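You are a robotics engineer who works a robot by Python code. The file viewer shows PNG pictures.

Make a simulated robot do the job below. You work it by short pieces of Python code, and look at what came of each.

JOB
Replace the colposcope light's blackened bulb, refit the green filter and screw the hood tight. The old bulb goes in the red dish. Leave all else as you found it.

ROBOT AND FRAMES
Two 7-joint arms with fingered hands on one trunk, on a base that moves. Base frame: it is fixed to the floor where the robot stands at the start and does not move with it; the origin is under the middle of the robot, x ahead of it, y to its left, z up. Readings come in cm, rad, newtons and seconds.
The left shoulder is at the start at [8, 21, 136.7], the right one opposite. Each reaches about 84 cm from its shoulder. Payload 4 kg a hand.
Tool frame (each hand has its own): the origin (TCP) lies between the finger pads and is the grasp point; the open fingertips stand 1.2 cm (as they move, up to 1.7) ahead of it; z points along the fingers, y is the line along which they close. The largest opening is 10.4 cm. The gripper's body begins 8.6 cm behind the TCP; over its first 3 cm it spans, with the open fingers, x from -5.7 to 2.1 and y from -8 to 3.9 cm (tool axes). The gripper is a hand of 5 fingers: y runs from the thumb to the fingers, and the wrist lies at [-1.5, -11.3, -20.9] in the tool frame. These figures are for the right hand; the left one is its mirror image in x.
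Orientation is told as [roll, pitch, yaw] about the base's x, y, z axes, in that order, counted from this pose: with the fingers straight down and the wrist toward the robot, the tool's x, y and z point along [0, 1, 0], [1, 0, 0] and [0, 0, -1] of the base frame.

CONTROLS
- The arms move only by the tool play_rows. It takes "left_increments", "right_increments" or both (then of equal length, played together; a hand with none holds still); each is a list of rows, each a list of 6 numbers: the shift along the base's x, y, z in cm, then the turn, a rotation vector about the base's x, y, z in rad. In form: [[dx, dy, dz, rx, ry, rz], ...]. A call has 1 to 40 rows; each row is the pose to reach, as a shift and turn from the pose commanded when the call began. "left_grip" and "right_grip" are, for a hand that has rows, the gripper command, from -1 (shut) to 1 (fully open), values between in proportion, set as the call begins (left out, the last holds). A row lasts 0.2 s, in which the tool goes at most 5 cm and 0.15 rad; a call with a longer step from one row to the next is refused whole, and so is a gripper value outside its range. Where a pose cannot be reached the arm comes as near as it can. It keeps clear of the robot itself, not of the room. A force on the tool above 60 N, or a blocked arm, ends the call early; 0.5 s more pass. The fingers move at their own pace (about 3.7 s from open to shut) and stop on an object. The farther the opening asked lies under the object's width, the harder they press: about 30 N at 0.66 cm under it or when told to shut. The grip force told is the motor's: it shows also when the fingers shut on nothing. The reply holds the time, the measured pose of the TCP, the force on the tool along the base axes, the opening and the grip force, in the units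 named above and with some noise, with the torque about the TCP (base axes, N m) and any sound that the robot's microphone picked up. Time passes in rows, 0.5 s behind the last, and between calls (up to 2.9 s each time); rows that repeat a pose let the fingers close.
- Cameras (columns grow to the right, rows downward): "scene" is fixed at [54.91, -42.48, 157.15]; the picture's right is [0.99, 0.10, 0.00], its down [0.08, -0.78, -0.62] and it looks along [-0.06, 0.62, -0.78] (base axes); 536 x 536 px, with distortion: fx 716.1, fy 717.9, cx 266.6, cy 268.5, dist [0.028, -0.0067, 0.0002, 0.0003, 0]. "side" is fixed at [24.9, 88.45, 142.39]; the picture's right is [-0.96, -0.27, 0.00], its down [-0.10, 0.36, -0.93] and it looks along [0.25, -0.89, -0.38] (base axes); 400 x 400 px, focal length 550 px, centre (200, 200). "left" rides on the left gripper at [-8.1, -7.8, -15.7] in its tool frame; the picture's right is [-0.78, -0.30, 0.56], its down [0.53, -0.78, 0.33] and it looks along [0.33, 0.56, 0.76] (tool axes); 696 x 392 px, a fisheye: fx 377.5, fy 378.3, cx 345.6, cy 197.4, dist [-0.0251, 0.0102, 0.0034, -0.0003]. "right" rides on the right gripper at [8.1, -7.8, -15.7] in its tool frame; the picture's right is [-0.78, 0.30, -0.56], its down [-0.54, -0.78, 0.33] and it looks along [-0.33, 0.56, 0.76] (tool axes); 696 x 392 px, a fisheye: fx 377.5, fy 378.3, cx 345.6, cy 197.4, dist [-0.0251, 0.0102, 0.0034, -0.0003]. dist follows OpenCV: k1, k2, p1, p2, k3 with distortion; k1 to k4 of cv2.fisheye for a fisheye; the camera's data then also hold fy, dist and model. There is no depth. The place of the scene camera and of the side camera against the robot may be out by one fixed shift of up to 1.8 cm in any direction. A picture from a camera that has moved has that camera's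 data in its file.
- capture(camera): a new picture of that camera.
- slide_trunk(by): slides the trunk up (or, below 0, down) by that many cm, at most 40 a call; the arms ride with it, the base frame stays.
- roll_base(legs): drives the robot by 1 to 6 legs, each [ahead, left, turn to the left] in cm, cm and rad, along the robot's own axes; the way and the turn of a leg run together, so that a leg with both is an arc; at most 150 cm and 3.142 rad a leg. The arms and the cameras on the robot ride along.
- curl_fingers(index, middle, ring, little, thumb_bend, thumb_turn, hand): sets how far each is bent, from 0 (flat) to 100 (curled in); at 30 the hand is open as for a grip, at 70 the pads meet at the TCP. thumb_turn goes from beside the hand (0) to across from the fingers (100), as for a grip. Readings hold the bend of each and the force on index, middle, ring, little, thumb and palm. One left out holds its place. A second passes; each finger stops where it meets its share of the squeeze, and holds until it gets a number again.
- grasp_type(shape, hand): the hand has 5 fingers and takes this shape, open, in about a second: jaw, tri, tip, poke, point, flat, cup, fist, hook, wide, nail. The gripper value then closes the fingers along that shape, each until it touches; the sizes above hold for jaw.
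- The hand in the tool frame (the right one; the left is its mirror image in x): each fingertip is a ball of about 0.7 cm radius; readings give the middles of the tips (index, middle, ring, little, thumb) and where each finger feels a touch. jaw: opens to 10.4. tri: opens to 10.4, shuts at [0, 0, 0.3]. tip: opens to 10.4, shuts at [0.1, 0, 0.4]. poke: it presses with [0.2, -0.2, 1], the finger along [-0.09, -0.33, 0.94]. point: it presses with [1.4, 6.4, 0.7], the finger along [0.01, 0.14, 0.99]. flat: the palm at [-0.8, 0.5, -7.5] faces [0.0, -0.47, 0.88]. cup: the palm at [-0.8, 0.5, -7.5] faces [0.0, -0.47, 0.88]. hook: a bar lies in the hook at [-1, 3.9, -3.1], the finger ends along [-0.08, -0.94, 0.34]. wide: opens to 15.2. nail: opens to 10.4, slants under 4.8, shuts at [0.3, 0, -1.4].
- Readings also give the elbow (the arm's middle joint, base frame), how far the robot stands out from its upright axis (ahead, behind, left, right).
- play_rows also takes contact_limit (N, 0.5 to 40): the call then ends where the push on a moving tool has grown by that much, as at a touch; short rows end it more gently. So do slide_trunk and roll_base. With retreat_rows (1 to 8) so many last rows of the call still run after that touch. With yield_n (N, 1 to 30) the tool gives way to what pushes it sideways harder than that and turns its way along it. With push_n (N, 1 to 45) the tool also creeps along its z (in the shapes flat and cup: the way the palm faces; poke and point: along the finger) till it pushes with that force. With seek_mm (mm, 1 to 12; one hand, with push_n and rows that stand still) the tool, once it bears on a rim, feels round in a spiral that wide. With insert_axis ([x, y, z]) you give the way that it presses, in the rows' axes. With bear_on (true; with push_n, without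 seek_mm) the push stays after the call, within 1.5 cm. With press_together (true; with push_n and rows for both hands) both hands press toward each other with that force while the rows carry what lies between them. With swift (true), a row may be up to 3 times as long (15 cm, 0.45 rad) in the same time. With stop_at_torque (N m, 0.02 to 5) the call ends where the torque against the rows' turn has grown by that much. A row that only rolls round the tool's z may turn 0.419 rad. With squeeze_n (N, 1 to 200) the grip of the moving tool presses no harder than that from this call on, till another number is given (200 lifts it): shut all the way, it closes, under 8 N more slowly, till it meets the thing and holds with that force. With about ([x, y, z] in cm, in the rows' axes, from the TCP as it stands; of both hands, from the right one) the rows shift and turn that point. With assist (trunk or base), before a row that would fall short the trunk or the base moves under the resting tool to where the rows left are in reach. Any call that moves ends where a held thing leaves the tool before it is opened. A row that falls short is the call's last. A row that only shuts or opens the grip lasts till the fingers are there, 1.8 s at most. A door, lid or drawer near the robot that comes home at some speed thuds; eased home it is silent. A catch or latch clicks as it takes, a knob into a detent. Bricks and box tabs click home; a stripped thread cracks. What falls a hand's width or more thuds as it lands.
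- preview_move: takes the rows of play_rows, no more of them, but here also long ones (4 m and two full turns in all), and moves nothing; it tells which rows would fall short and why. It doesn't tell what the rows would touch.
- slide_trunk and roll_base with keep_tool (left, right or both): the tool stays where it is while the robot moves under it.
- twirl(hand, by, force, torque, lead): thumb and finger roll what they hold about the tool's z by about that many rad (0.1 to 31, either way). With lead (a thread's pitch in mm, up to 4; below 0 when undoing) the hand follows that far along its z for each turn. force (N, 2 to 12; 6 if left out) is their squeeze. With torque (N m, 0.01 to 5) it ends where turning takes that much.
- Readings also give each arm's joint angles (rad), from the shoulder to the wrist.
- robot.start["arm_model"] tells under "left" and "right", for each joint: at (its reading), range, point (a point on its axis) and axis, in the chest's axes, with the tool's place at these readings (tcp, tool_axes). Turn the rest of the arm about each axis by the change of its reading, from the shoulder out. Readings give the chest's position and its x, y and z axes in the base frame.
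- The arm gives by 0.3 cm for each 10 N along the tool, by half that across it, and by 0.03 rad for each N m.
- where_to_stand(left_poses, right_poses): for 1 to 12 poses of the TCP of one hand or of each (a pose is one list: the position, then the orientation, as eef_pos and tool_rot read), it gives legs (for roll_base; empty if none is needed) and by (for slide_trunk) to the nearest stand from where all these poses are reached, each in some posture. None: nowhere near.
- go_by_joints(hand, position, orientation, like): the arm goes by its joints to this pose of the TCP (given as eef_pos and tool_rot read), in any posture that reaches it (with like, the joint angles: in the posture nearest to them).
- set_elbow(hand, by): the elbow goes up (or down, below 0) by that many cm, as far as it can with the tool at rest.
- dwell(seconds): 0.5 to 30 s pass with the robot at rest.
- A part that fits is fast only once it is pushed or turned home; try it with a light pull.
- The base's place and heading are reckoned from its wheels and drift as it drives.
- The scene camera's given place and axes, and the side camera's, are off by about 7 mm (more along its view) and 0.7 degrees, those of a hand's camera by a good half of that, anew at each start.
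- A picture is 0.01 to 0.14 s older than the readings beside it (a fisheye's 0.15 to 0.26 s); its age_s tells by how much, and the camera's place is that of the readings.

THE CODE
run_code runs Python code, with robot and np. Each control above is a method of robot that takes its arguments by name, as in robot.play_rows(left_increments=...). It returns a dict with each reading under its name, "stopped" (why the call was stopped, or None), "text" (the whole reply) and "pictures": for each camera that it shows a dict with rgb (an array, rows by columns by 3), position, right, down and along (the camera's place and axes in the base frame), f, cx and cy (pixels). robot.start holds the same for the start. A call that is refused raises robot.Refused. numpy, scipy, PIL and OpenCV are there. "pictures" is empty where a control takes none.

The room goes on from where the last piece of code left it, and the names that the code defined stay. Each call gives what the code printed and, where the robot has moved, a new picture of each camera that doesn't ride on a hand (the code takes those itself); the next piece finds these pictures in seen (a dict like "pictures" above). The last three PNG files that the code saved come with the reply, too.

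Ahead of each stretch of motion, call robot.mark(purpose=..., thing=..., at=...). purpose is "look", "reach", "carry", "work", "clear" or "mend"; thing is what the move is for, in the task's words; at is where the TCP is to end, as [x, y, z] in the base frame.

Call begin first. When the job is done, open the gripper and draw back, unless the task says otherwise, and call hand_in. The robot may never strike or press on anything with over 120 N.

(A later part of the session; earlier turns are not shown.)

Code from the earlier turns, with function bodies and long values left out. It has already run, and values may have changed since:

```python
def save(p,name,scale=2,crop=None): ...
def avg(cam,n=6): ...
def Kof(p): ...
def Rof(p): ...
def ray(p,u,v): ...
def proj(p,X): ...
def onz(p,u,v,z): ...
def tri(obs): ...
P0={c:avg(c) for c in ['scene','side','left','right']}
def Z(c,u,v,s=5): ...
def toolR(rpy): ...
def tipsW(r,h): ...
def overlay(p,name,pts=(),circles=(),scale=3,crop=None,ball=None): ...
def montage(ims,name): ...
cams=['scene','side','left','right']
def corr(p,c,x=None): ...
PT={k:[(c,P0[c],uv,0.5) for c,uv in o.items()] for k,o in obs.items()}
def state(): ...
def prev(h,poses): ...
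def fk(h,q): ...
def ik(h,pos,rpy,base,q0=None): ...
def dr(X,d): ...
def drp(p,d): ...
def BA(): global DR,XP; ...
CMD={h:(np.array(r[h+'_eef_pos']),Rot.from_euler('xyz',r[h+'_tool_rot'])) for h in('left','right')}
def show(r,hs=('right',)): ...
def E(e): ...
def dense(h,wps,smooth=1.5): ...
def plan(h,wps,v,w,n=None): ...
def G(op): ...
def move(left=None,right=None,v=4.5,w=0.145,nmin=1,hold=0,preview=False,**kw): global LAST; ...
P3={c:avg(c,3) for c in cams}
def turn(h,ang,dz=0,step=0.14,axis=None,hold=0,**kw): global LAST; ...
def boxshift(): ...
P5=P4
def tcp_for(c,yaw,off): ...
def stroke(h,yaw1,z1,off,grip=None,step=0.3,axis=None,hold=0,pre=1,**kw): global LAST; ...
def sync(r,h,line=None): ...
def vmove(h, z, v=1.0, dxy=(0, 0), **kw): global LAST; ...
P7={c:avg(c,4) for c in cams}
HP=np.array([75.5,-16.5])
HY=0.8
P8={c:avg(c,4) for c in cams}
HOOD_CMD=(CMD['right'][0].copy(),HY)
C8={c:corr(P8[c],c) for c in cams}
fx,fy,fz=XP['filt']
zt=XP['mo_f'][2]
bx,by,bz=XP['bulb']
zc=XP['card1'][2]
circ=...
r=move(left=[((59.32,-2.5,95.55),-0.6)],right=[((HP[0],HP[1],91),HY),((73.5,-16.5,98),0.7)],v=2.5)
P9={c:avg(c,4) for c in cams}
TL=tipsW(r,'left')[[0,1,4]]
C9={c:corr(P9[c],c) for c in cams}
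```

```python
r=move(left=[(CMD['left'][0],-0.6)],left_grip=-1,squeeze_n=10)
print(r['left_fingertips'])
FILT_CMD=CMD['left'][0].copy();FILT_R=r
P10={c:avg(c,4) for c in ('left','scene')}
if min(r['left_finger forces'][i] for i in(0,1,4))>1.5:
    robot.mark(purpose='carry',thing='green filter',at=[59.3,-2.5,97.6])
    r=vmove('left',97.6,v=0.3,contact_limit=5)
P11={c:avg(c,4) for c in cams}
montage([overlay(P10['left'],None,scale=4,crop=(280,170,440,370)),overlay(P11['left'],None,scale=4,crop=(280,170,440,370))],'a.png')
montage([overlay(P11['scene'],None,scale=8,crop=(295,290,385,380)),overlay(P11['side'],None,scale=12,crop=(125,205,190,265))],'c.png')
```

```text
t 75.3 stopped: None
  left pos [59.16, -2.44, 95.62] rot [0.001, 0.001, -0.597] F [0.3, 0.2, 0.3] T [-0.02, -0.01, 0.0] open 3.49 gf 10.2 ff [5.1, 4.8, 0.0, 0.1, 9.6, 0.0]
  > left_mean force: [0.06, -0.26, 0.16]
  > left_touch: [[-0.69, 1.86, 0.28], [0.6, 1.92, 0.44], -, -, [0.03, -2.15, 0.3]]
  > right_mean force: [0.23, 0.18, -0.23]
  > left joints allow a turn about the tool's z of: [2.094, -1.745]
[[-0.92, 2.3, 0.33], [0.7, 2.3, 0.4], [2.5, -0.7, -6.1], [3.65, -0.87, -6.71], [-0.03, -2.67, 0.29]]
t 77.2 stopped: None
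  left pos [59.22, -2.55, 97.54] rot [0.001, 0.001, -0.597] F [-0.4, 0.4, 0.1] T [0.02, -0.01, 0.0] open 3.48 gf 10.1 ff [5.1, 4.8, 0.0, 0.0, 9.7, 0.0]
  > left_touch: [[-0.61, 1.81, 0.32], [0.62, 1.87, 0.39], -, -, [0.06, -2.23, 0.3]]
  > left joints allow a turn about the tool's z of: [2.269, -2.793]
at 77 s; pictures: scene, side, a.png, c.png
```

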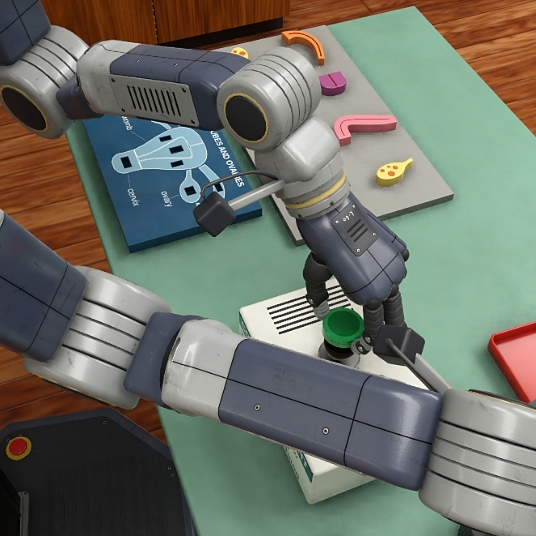

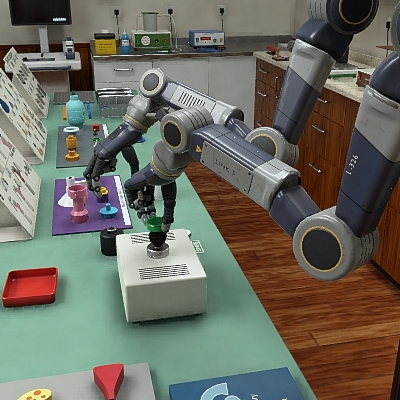

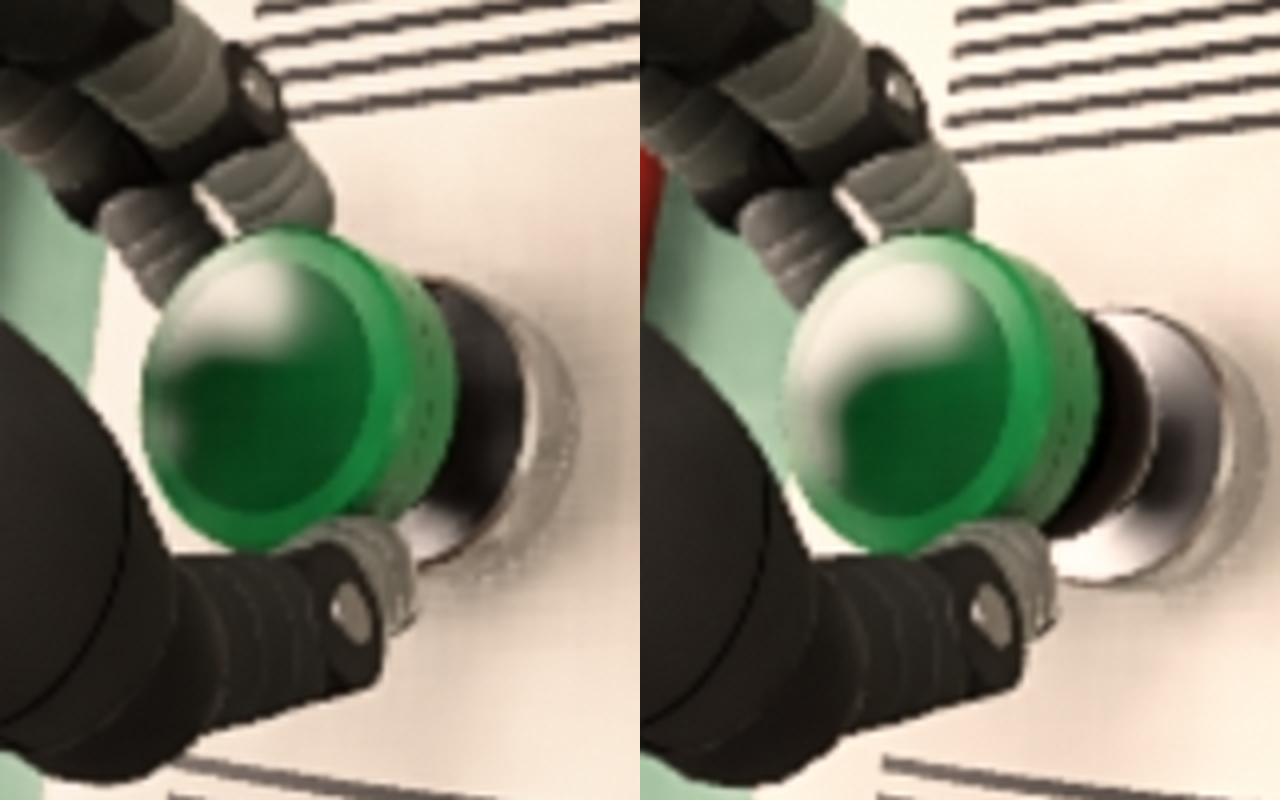

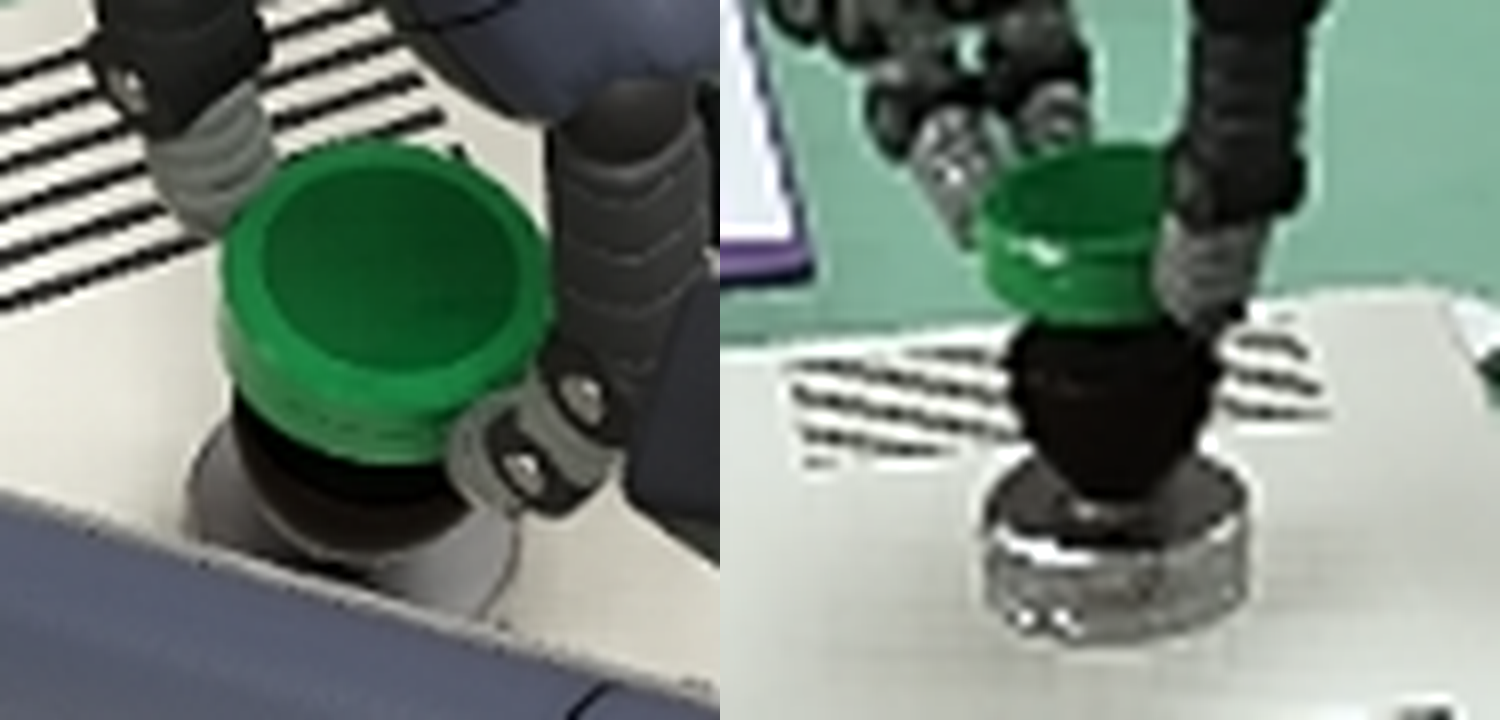

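```python
robot.mark(purpose='reach',thing='blackened bulb',at=[59.1,-2.55,99.5])
L_=[((57.5,2.5,98.2),-0.63),((52,14,95.5),-0.7)]
R_=[((69,-13,100.5),0.65),((59.15,-2.55,99.5),0.55)]
move(left=L_,right=R_,v=3,preview=True)
r=move(left=L_,right=R_,v=3,right_grip=G(5.6))
P12={c:avg(c,4) for c in cams};C12={c:corr(P12[c],c) for c in cams}
circ=[((fx,fy,95.5),1.72),((fx,fy,94.5),1.72),((fx,fy,zt+1.4),2.2)]
overlay(C12['right'],'a.png',list(XP.values()),circles=circ,scale=2);overlay(C12['left'],'b.png',circles=circ,scale=2)
montage([overlay(C12['scene'],None,circles=circ,scale=8,crop=(295,300,385,390)),overlay(C12['side'],None,circles=circ,scale=12,crop=(125,205,190,265))],'c.png')
```

```text
9 every row is in reach
left fingertips at the last pose, as now bent (base frame): [[53.0, 11.9, 95.2], [54.1, 13.2, 95.2], [53.1, 16.2, 102.2], [53.8, 17.2, 102.7], [49.8, 15.8, 95.2]]
right fingertips at the last pose, as now bent (base frame): [[62.3, 0.3, 99.0], [63.2, -1.1, 99.0], [60.0, -5.0, 104.9], [60.4, -6.0, 105.6], [55.7, -4.7, 99.1]]
t 80.0 stopped: None
  left pos [51.81, 13.81, 95.57] rot [0.003, -0.001, -0.695] F [-0.2, 0.7, -0.6] T [-0.01, 0.01, 0.01] open 3.48 gf 10.4 ff [5.1, 4.8, 0.1, 0.1, 9.7, 0.1]
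  right pos [59.32, -2.49, 99.67] rot [-0.005, 0.0, 0.551] F [-0.5, 0.6, -0.1] T [0.02, 0.0, 0.0] open 5.49 gf 0.0 ff [0.0, 0.1, 0.1, 0.1, 0.1, 0.1]
  > left_touch: [[-0.67, 1.82, 0.38], [0.54, 1.89, 0.4], -, -, [-0.03, -2.24, 0.23]]
  > left joints allow a turn about the tool's z of: [3.142, -2.094]
  > right joints allow a turn about the tool's z of: [3.665, -1.396]
at 80 s; pictures: scene, side, a.png, b.png, c.png
```

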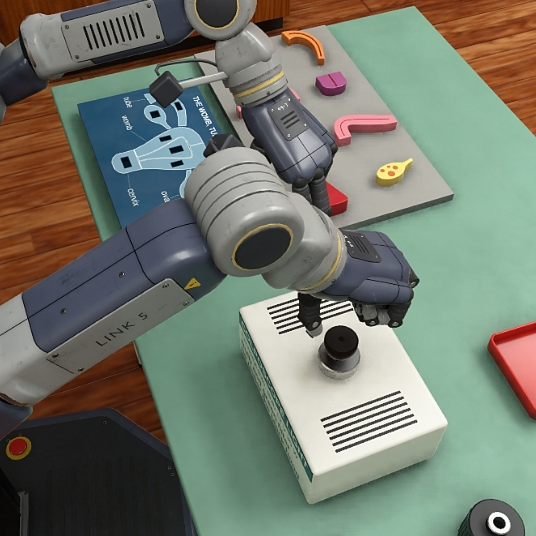

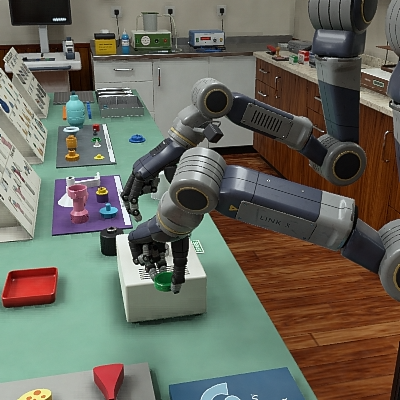

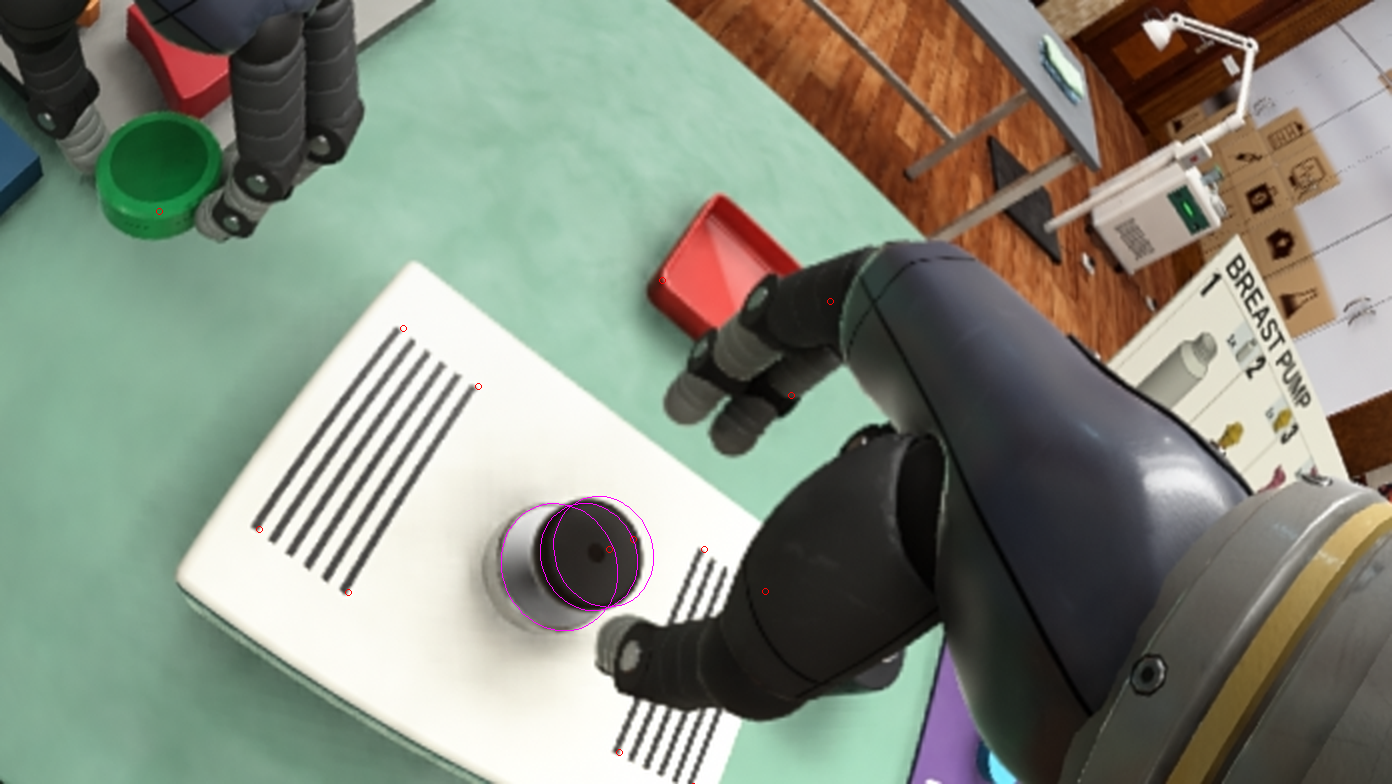

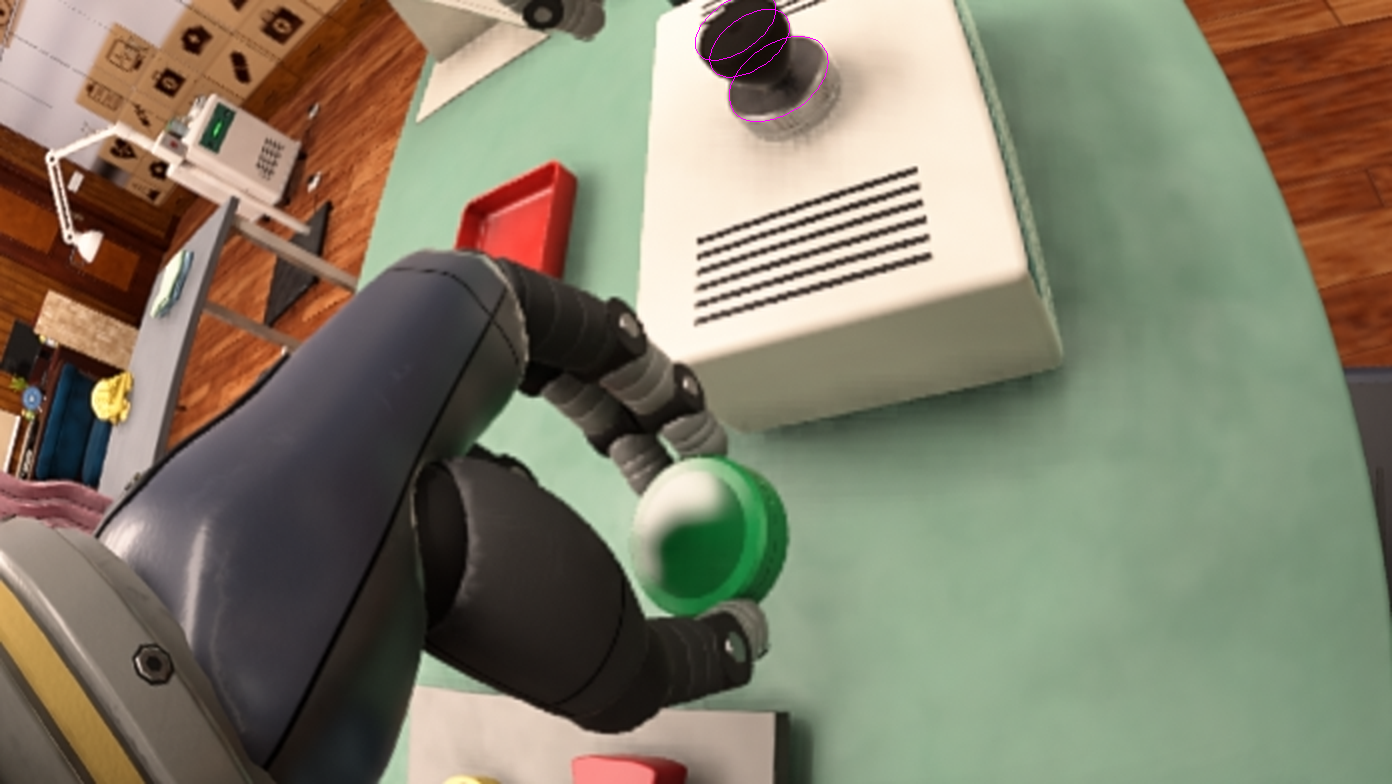

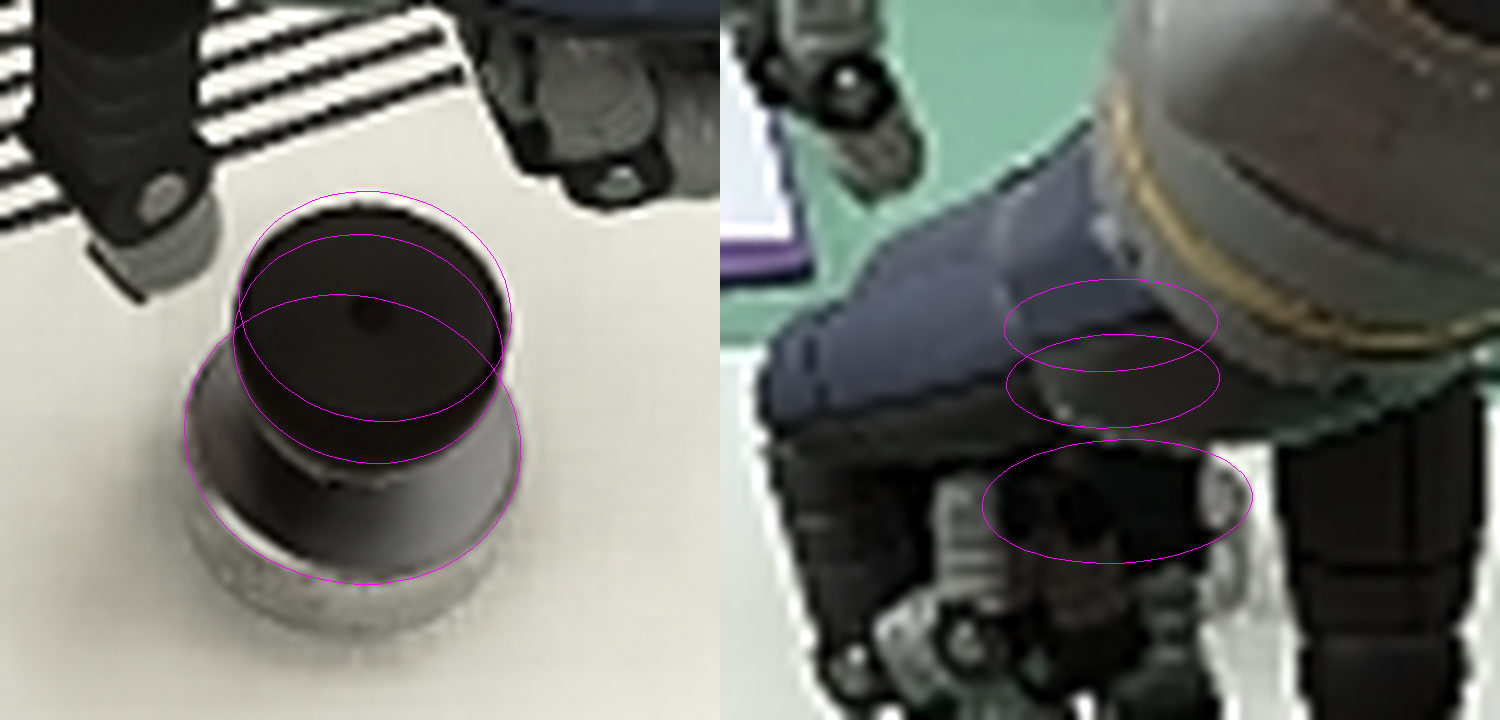

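```python
def gam(p,g=0.5):
    q=dict(p);q['rgb']=255*(np.asarray(p['rgb'],float)/255)**g;return q
circ=[((fx,fy,95.28),1.7),((fx,fy,94.7),1.7)]
montage([overlay(gam(corr(P11['side'],'side')),None,circles=circ,scale=20,crop=(142,225,174,262)),overlay(gam(C12['left']),None,scale=10,crop=(340,0,430,75))],'a.png')
montage([overlay(C9['left'],None,scale=12,crop=(490,38,550,108)),overlay(P0['right'],None,scale=16,crop=(270,155,315,200))],'b.png')
montage([overlay(gam(C12['scene']),None,circles=circ,scale=12,crop=(312,318,368,385)),overlay(gam(C12['right']),None,circles=circ,scale=9,crop=(235,238,330,325))],'c.png')
```

```text
at 80 s; pictures: a.png, b.png, c.png
```

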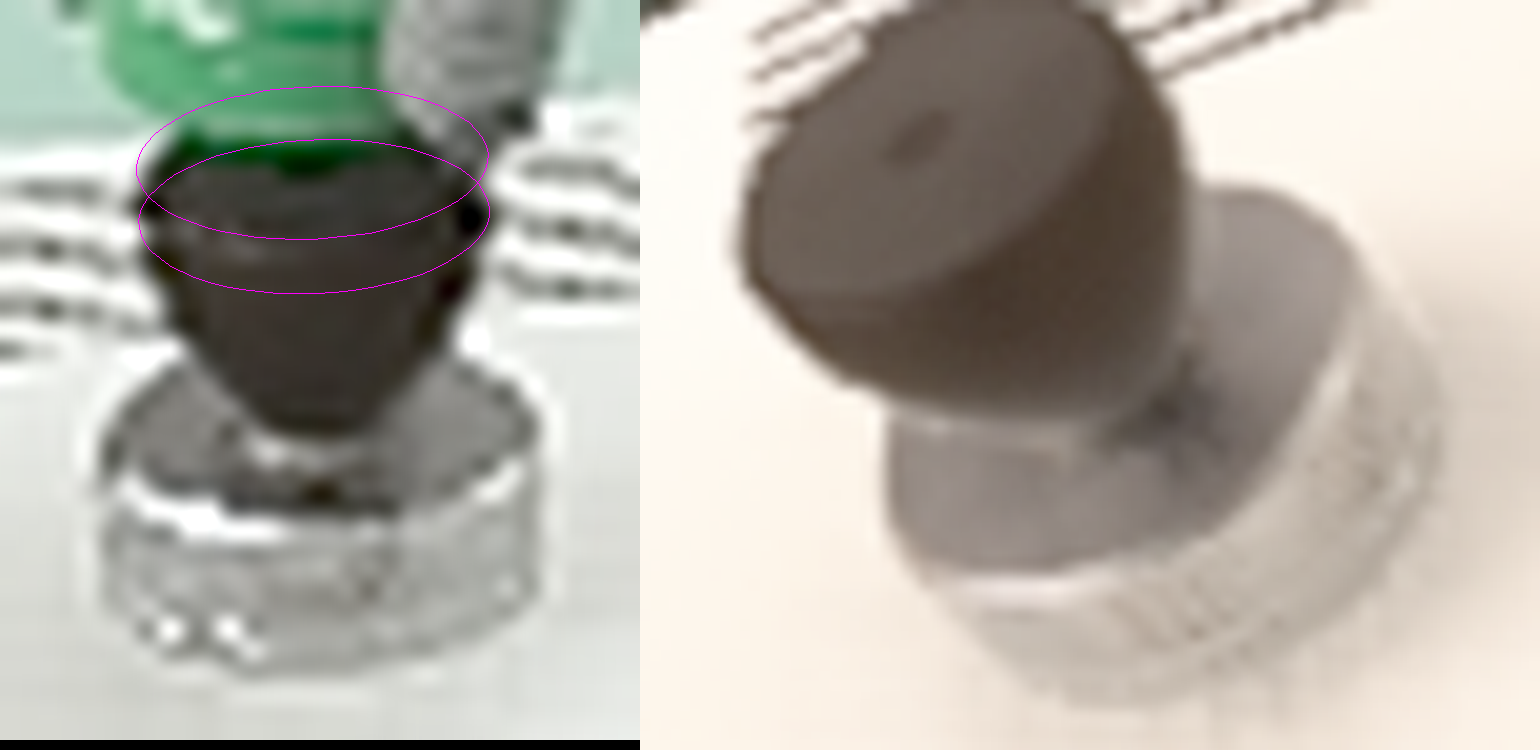

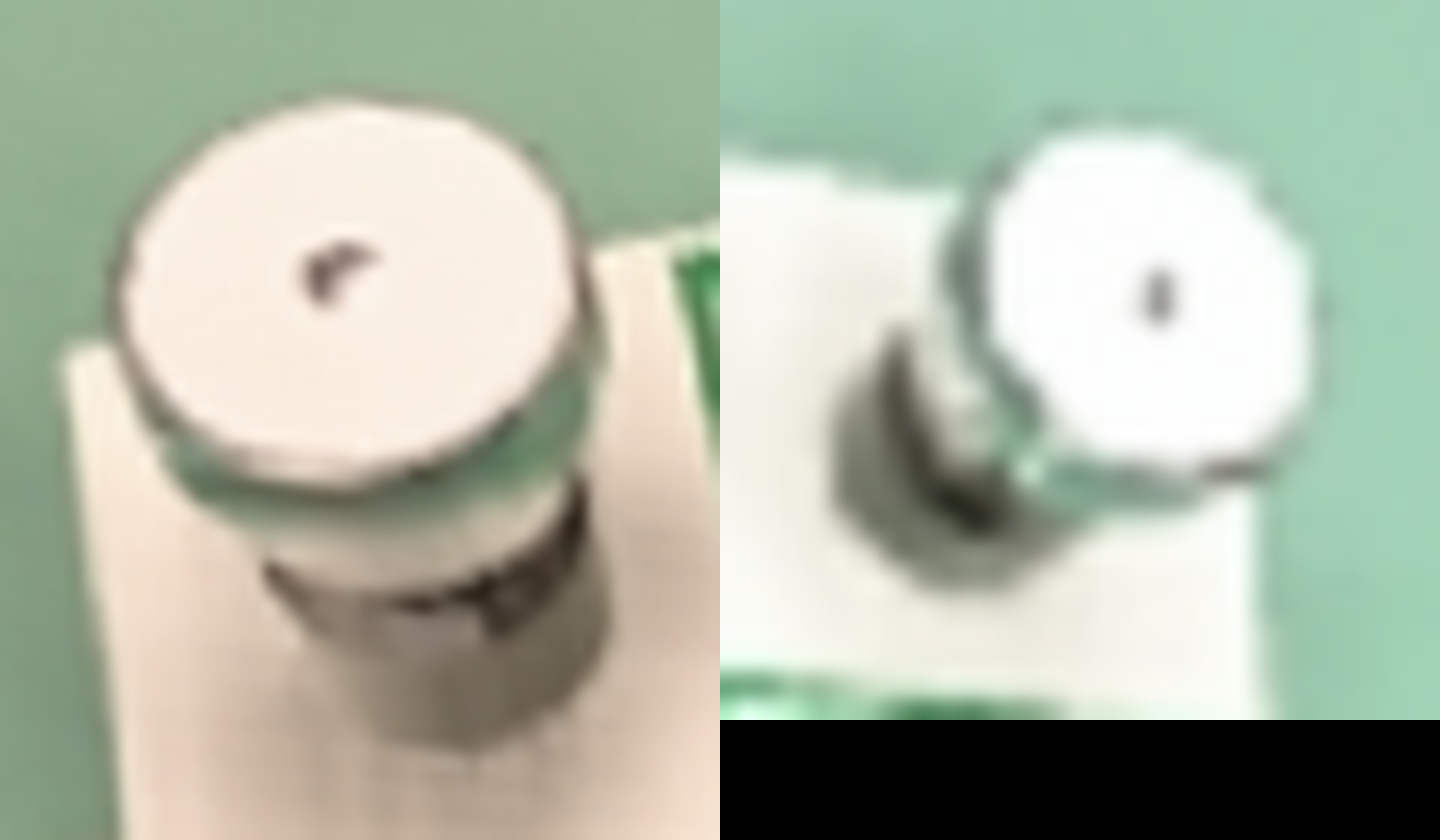

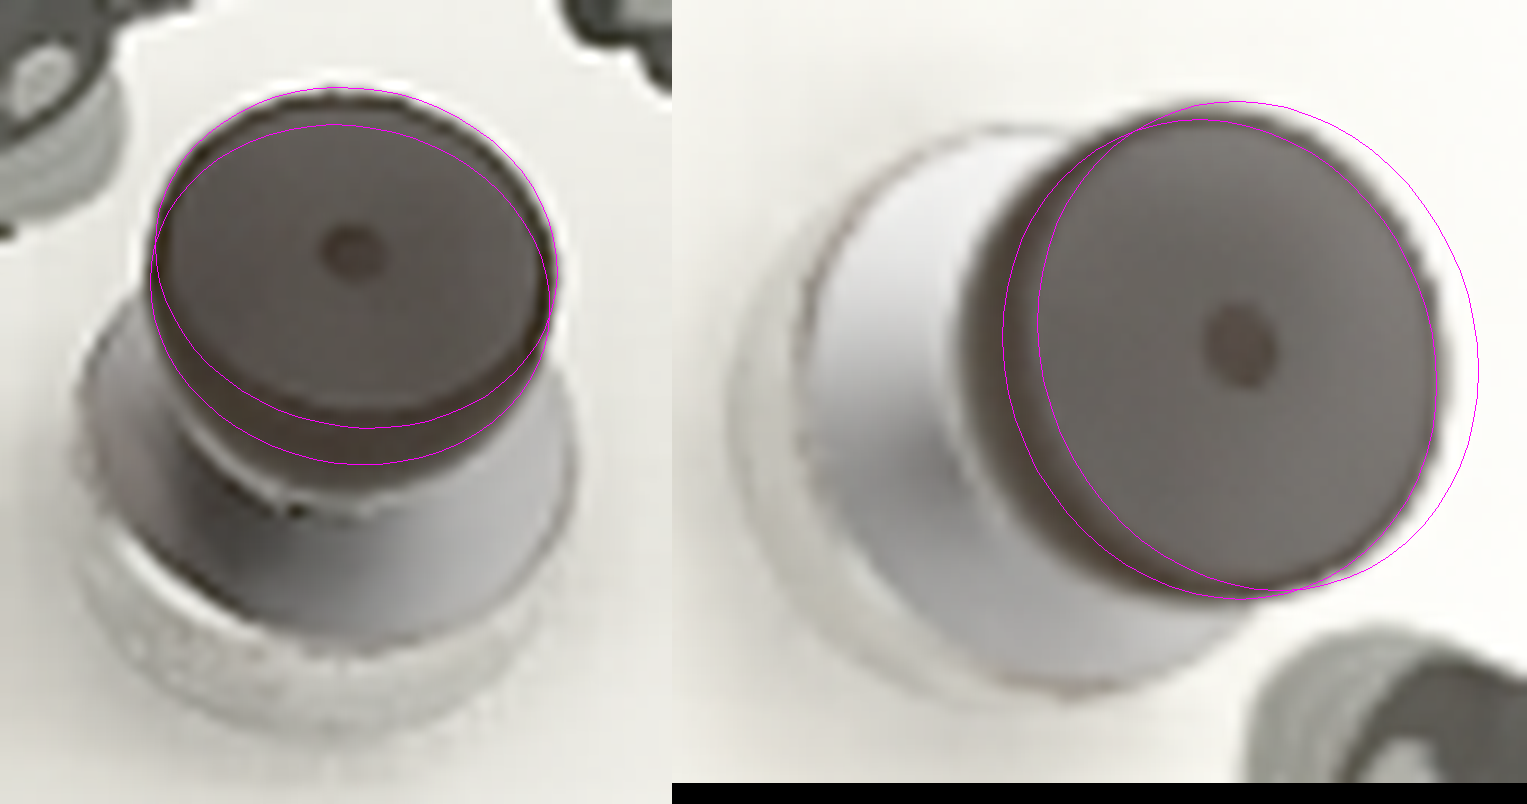

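```python
robot.mark(purpose='reach',thing='blackened bulb',at=[59.2,-2.5,95.05])
r=move(right=[((59.1,-2.55,95.0),0.55)],v=2)
if abs(r['right_eef_pos'][2]-95.05)<0.25:
    r=move(right=[(CMD['right'][0],0.55)],right_grip=-1,squeeze_n=12)
    print(r['right_fingertips'])
    BULB_CMD=CMD['right'][0].copy();BULB_R=r
    P13={c:avg(c,4) for c in cams}
    robot.mark(purpose='work',thing='blackened bulb',at=[59.2,-2.5,97.5])
    r=vmove('right',97.5,v=0.2,contact_limit=6)
P14={c:avg(c,4) for c in cams}
montage([overlay(gam(P13['right'],.7),None,scale=4,crop=(240,170,400,340)),overlay(gam(P14['right'],.7),None,scale=4,crop=(240,170,400,340))],'a.png')
montage([overlay(gam(P14['scene'],.7),None,scale=8,crop=(295,300,385,390)),overlay(gam(P14['left'],.7),None,scale=8,crop=(330,0,430,80))],'c.png')
```

```text
t 80.9 stopped: None
  right pos [59.3, -2.48, 95.01] rot [-0.005, 0.002, 0.551] F [-0.2, 0.3, 0.3] T [-0.01, -0.02, 0.02] open 5.49 gf 0.0 ff [0.1, 0.1, 0.0, 0.0, 0.1, 0.1]
  > left_touch: [[-0.67, 1.77, 0.35], [0.58, 1.91, 0.37], -, -, [0.06, -2.2, 0.3]]
  > right joints allow a turn about the tool's z of: [3.491, -1.571]
t 82.8 stopped: None
  right pos [59.3, -2.47, 95.05] rot [-0.005, 0.0, 0.551] F [1.0, 0.6, -0.3] T [-0.02, 0.01, -0.04] open 2.79 gf 11.6 ff [5.4, 4.3, 0.0, 0.1, 10.6, 0.0]
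  > left_mean force: [0.0, 0.0, -0.16]
  > left_touch: [[-0.66, 1.83, 0.39], [0.61, 1.89, 0.41], -, -, [-0.09, -2.23, 0.5]]
  > right_mean force: [0.01, 0.13, 0.12]
  > right_touch: [[0.79, 1.6, 0.39], [-0.66, 1.46, 0.35], -, -, [0.06, -1.8, 0.24]]
  > right joints allow a turn about the tool's z of: [3.491, -1.571]
[[0.93, 1.99, 0.46], [-0.94, 1.92, 0.39], [-2.44, -0.67, -6.04], [-3.61, -0.82, -6.52], [0.02, -2.25, 0.29]]
t 85.8 stopped: None
  right pos [59.24, -2.5, 97.43] rot [-0.005, 0.0, 0.551] F [0.7, -1.2, -0.2] T [0.0, 0.01, 0.01] open 2.77 gf 11.6 ff [5.8, 5.2, 0.1, 0.1, 10.9, 0.1]
  > left_touch: [[-0.65, 1.83, 0.45], [0.62, 1.84, 0.41], -, -, [-0.12, -2.19, 0.42]]
  > right_touch: [[0.71, 1.53, 0.45], [-0.69, 1.51, 0.4], -, -, [0.01, -1.75, 0.32]]
  > right joints allow a turn about the tool's z of: [3.491, -1.571]
at 86 s; pictures: scene, side, a.png, c.png
```

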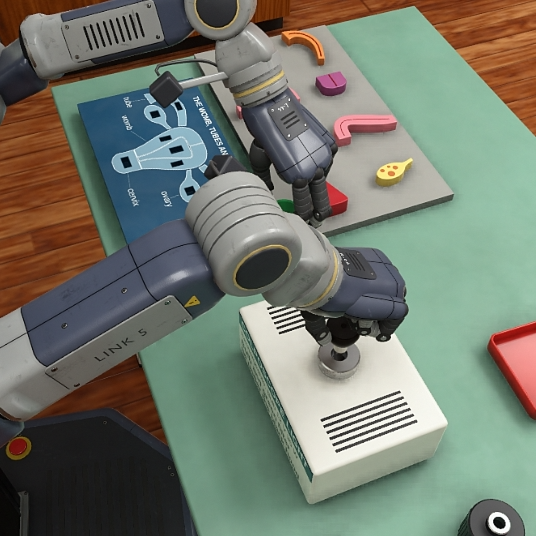

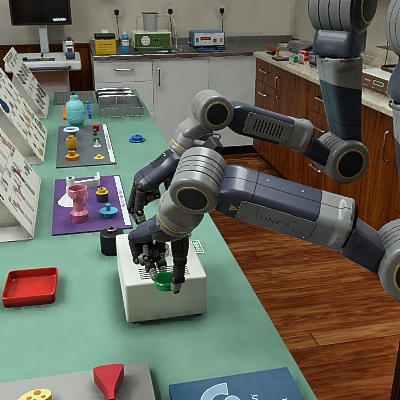

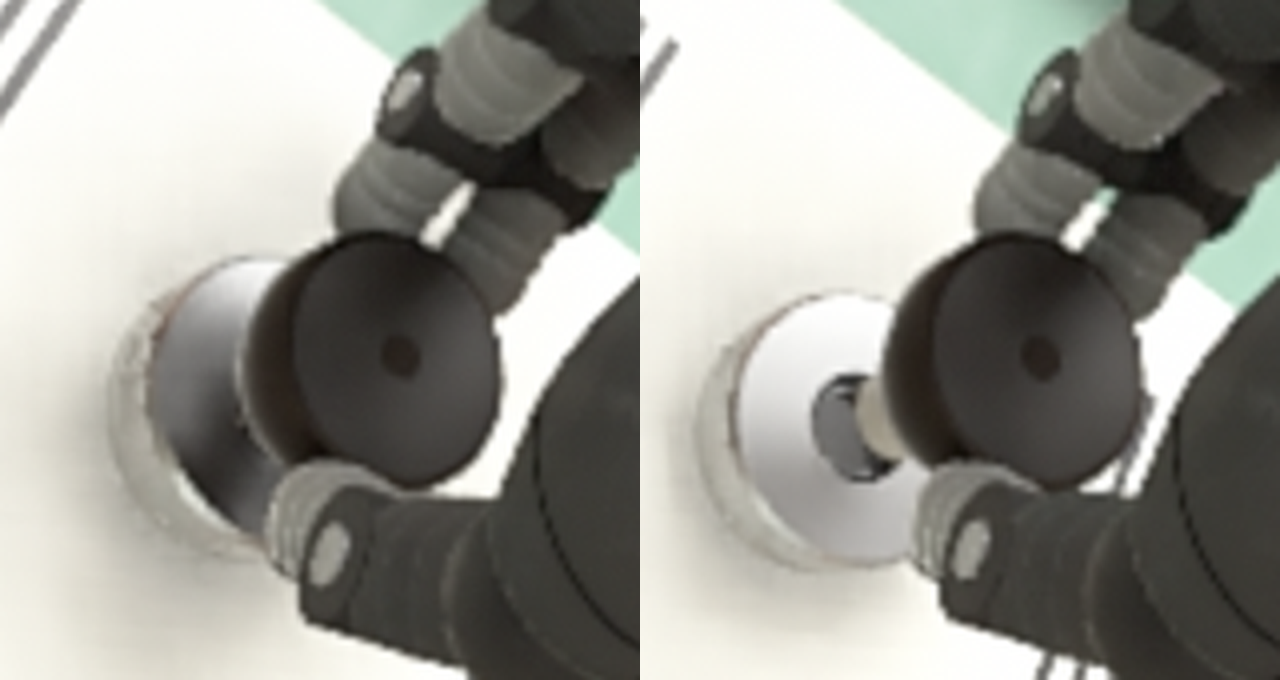

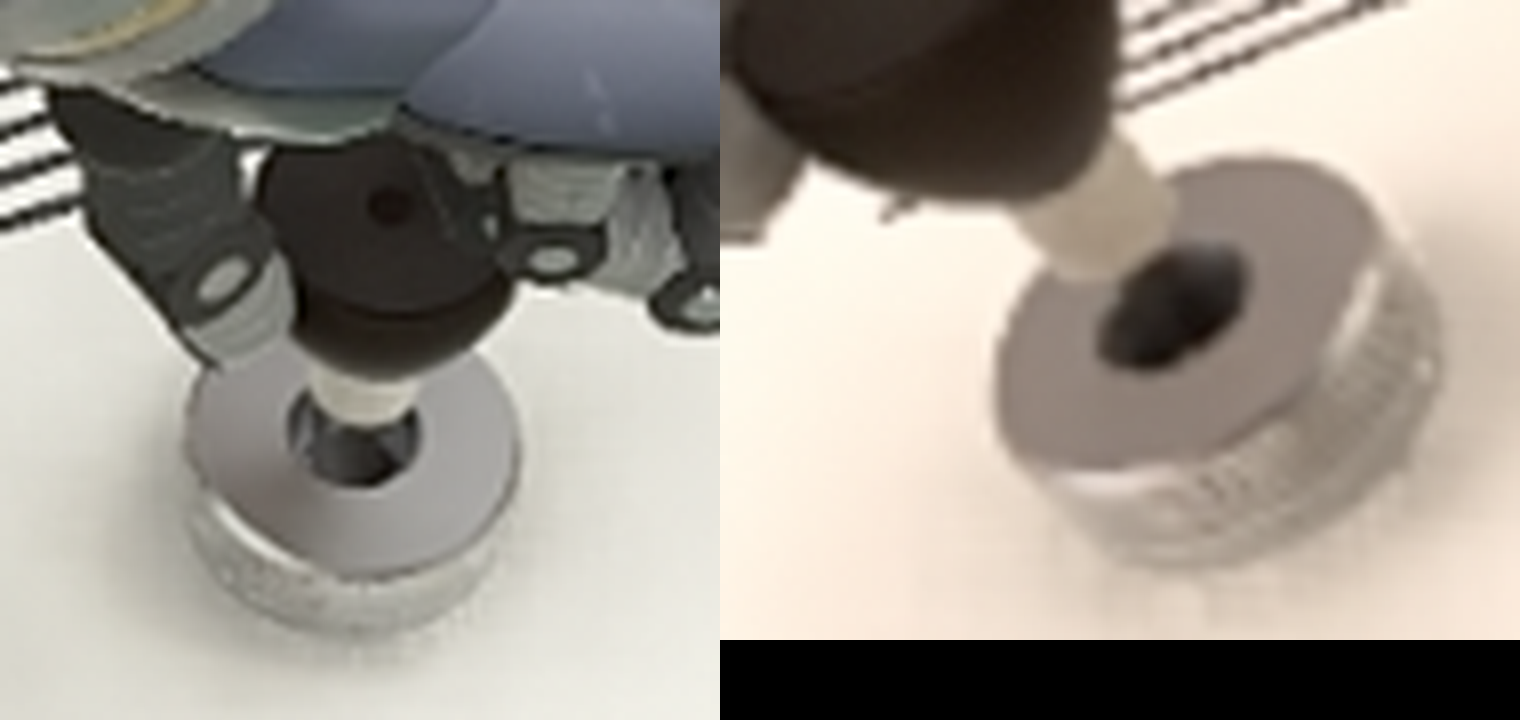

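```python
C14={c:corr(P14[c],c) for c in cams}
print('stem end',tri([(C14['scene'],*Z((295,300),362,386,8)),(C14['left'],*Z((330,0),1112-720,232,8))]),'hole',tri([(C14['scene'],*Z((295,300),355,432,8)),(C14['left'],*Z((330,0),1172-720,305,8))]))
robot.mark(purpose='carry',thing='blackened bulb',at=[83,3.6,86.3])
R_=[((63,-1.6,98.2),0.54),((76,1.8,97),0.48),((82,3.3,92),0.45),((83,3.6,87.3),0.45)]
move(right=R_,v=3.5,preview=True)
r=move(right=R_,v=3.5)
r=vmove('right',85.7,v=0.15,contact_limit=2)
print(r['chest position'],r['right_joint angles'])
P15={c:avg(c,3) for c in cams}
save(P15['right'],'a.png');save(P15['side'],'b.png',8,(0,235,90,320))
```

```text
stem end (array([59.213, -2.531, 93.613]), [0.07, 0.07]) hole (array([59.217, -2.527, 92.469]), [0.05, 0.05])
11 every row is in reach
right fingertips at the last pose, as now bent (base frame): [[84.5, 5.3, 86.8], [85.2, 3.6, 86.8], [83.7, 1.2, 93.7], [84.3, 0.1, 94.3], [81.0, 2.6, 86.9]]
t 89.2 stopped: None
  right pos [83.17, 3.53, 87.08] rot [-0.001, 0.002, 0.453] F [0.1, 0.4, 0.7] T [-0.02, 0.01, 0.0] open 2.77 gf 12.0 ff [5.7, 5.1, 0.0, 0.0, 10.9, 0.0]
  > left_touch: [[-0.71, 1.72, 0.42], [0.65, 1.92, 0.45], -, -, [-0.13, -2.19, 0.38]]
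  > right_touch: [[0.67, 1.52, 0.45], [-0.69, 1.48, 0.44], -, -, [-0.03, -1.78, 0.29]]
  > right joints allow a turn about the tool's z of: [0.873, -0.524]
t 91.4 stopped: stopped in row 9 (right hand): the force on the tool changed by as much as was asked; the commanded pose now lies on the row's line, as far along as the tool got
  right pos [83.18, 3.79, 86.14] rot [-0.001, 0.002, 0.453] F [0.4, -0.2, 1.2] T [0.0, 0.02, -0.01] open 2.78 gf 12.4 ff [6.5, 4.6, 0.1, 0.0, 11.4, 0.1]
  > left_touch: [[-0.67, 1.81, 0.42], [0.56, 1.88, 0.35], -, -, [-0.11, -2.24, 0.4]]
  > right_touch: [[0.76, 1.48, 0.43], [-0.74, 1.51, 0.46], -, -, [-0.14, -1.76, 0.32]]
  > right joints allow a turn about the tool's z of: [0.873, -0.524]
  > stopped in row 9 (right hand): the force on the tool changed by as much as was asked; the commanded pose now lies on the row's line, as far along as the tool got
[15.24, -3.85, 136.62] [-0.297, 0.806, 0.648, 0.536, -0.279, -0.635, -0.314]
at 91 s; pictures: scene, side, a.png, b.png
```

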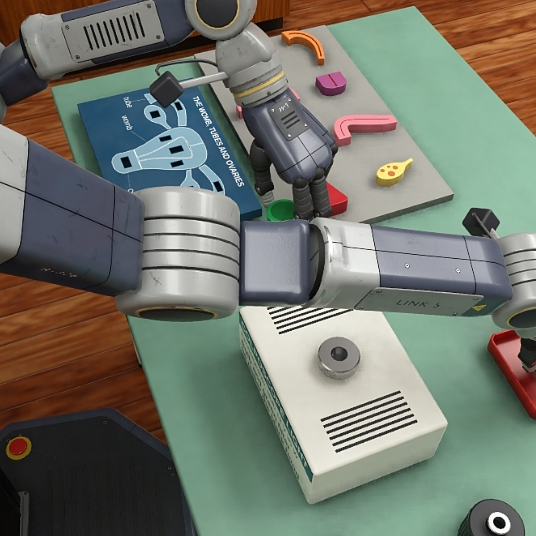

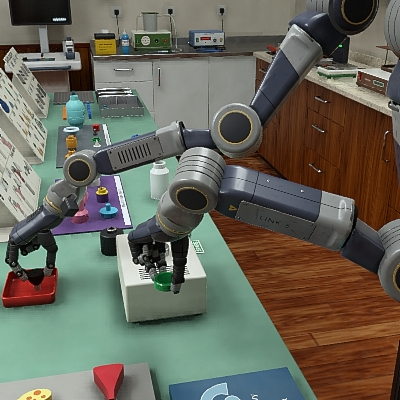

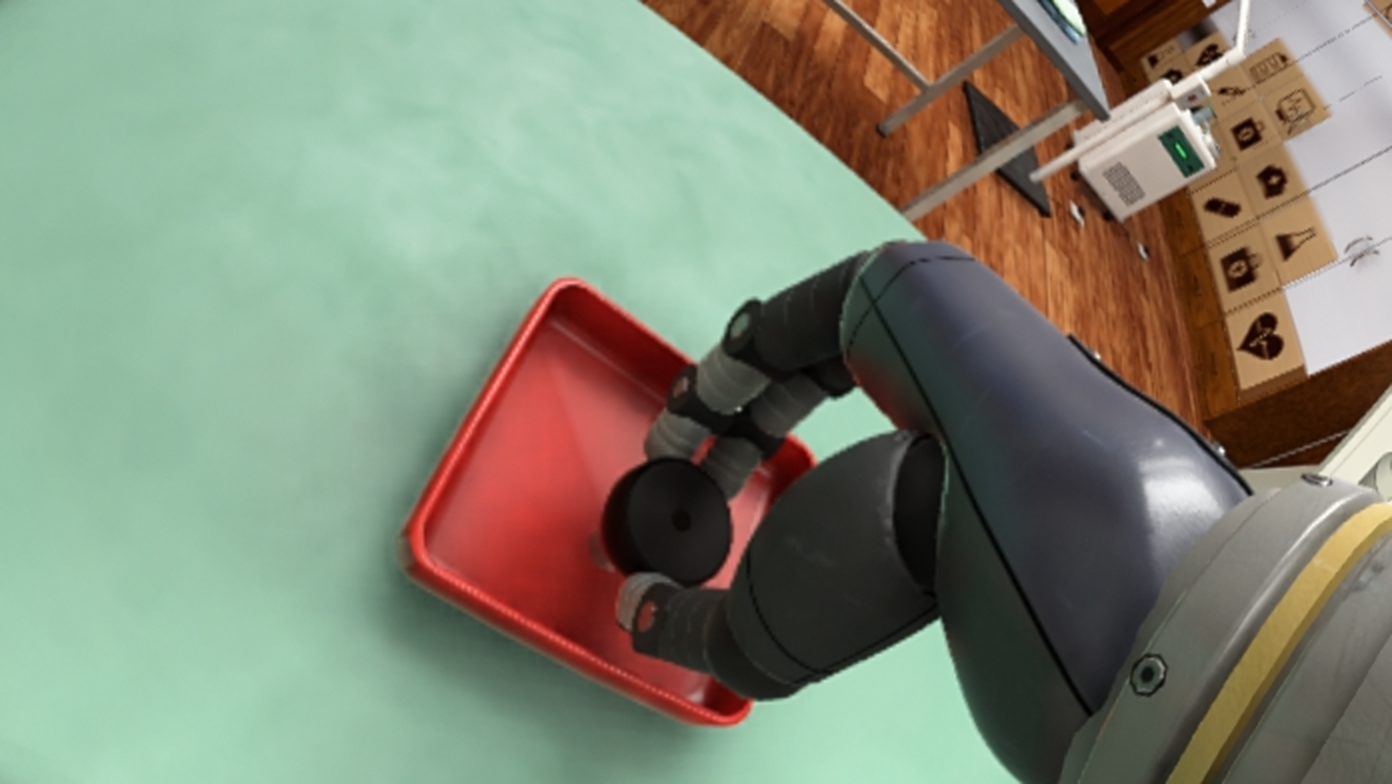

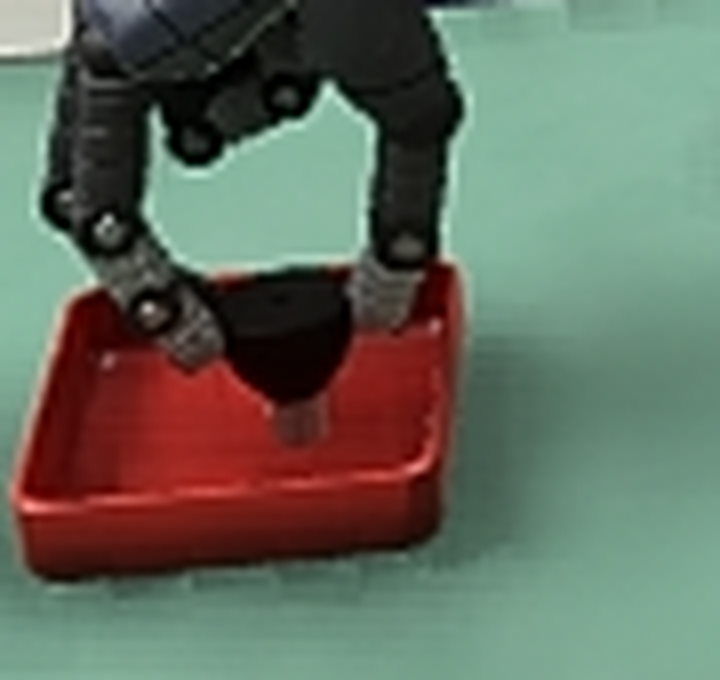

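```python
robot.mark(purpose='clear',thing='blackened bulb',at=[83,3.6,91])
r=move(right=[(CMD['right'][0],0.45)],right_grip=G(5.6))
robot.mark(purpose='reach',thing='spare bulb',at=[59.9,-22.1,86])
R_=[((83,3.6,91),0.45),((78,-2.5,97),0.47),((65,-17,97.5),0.53),((60.5,-21.6,94.5),0.55),((59.85,-22.15,90.5),0.55)]
move(right=R_,v=3.8,preview=True)
r=move(right=R_,v=3.8)
P16={c:avg(c,4) for c in cams};C16={c:corr(P16[c],c) for c in cams}
overlay(C16['right'],'a.png',list(XP.values()),scale=2);save(P16['side'],'b.png',8,(0,235,90,320))
montage([overlay(gam(C16['right'],1.5),None,[XP['bulb']],scale=8,crop=(235,230,340,325)),overlay(gam(P16['scene'],.7),None,scale=10,crop=(312,330,368,385))],'c.png')
```

```text
t 93.1 stopped: None
  right pos [83.18, 3.78, 86.11] rot [-0.001, 0.002, 0.453] F [-1.2, -0.1, -0.7] T [0.0, 0.03, 0.01] open 5.55 gf 0.1 ff [0.1, 0.0, 0.0, 0.1, 0.1, 0.0]
  > left_mean force: [0.11, 0.07, -0.18]
  > left_touch: [[-0.75, 1.85, 0.3], [0.61, 1.92, 0.4], -, -, [-0.1, -2.2, 0.37]]
  > right_mean force: [-0.01, 0.13, 0.29]
  > right joints allow a turn about the tool's z of: [0.873, -0.524]
15 every row is in reach
right fingertips at the last pose, as now bent (base frame): [[62.5, -19.5, 90.2], [63.4, -21.1, 90.2], [60.7, -24.6, 96.2], [61.1, -25.6, 96.8], [56.9, -24.0, 90.3]]
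t 97.1 stopped: None
  right pos [59.95, -22.15, 90.58] rot [-0.001, 0.003, 0.551] F [-0.9, -1.1, 0.1] T [-0.01, 0.03, -0.02] open 5.56 gf 0.0 ff [0.0, 0.1, 0.0, 0.1, 0.0, 0.0]
  > left_touch: [[-0.72, 1.94, 0.41], [0.73, 1.9, 0.38], -, -, [-0.08, -2.06, 0.29]]
  > right joints allow a turn about the tool's z of: [4.189, -1.222]
at 97 s; pictures: scene, side, a.png, b.png, c.png
```

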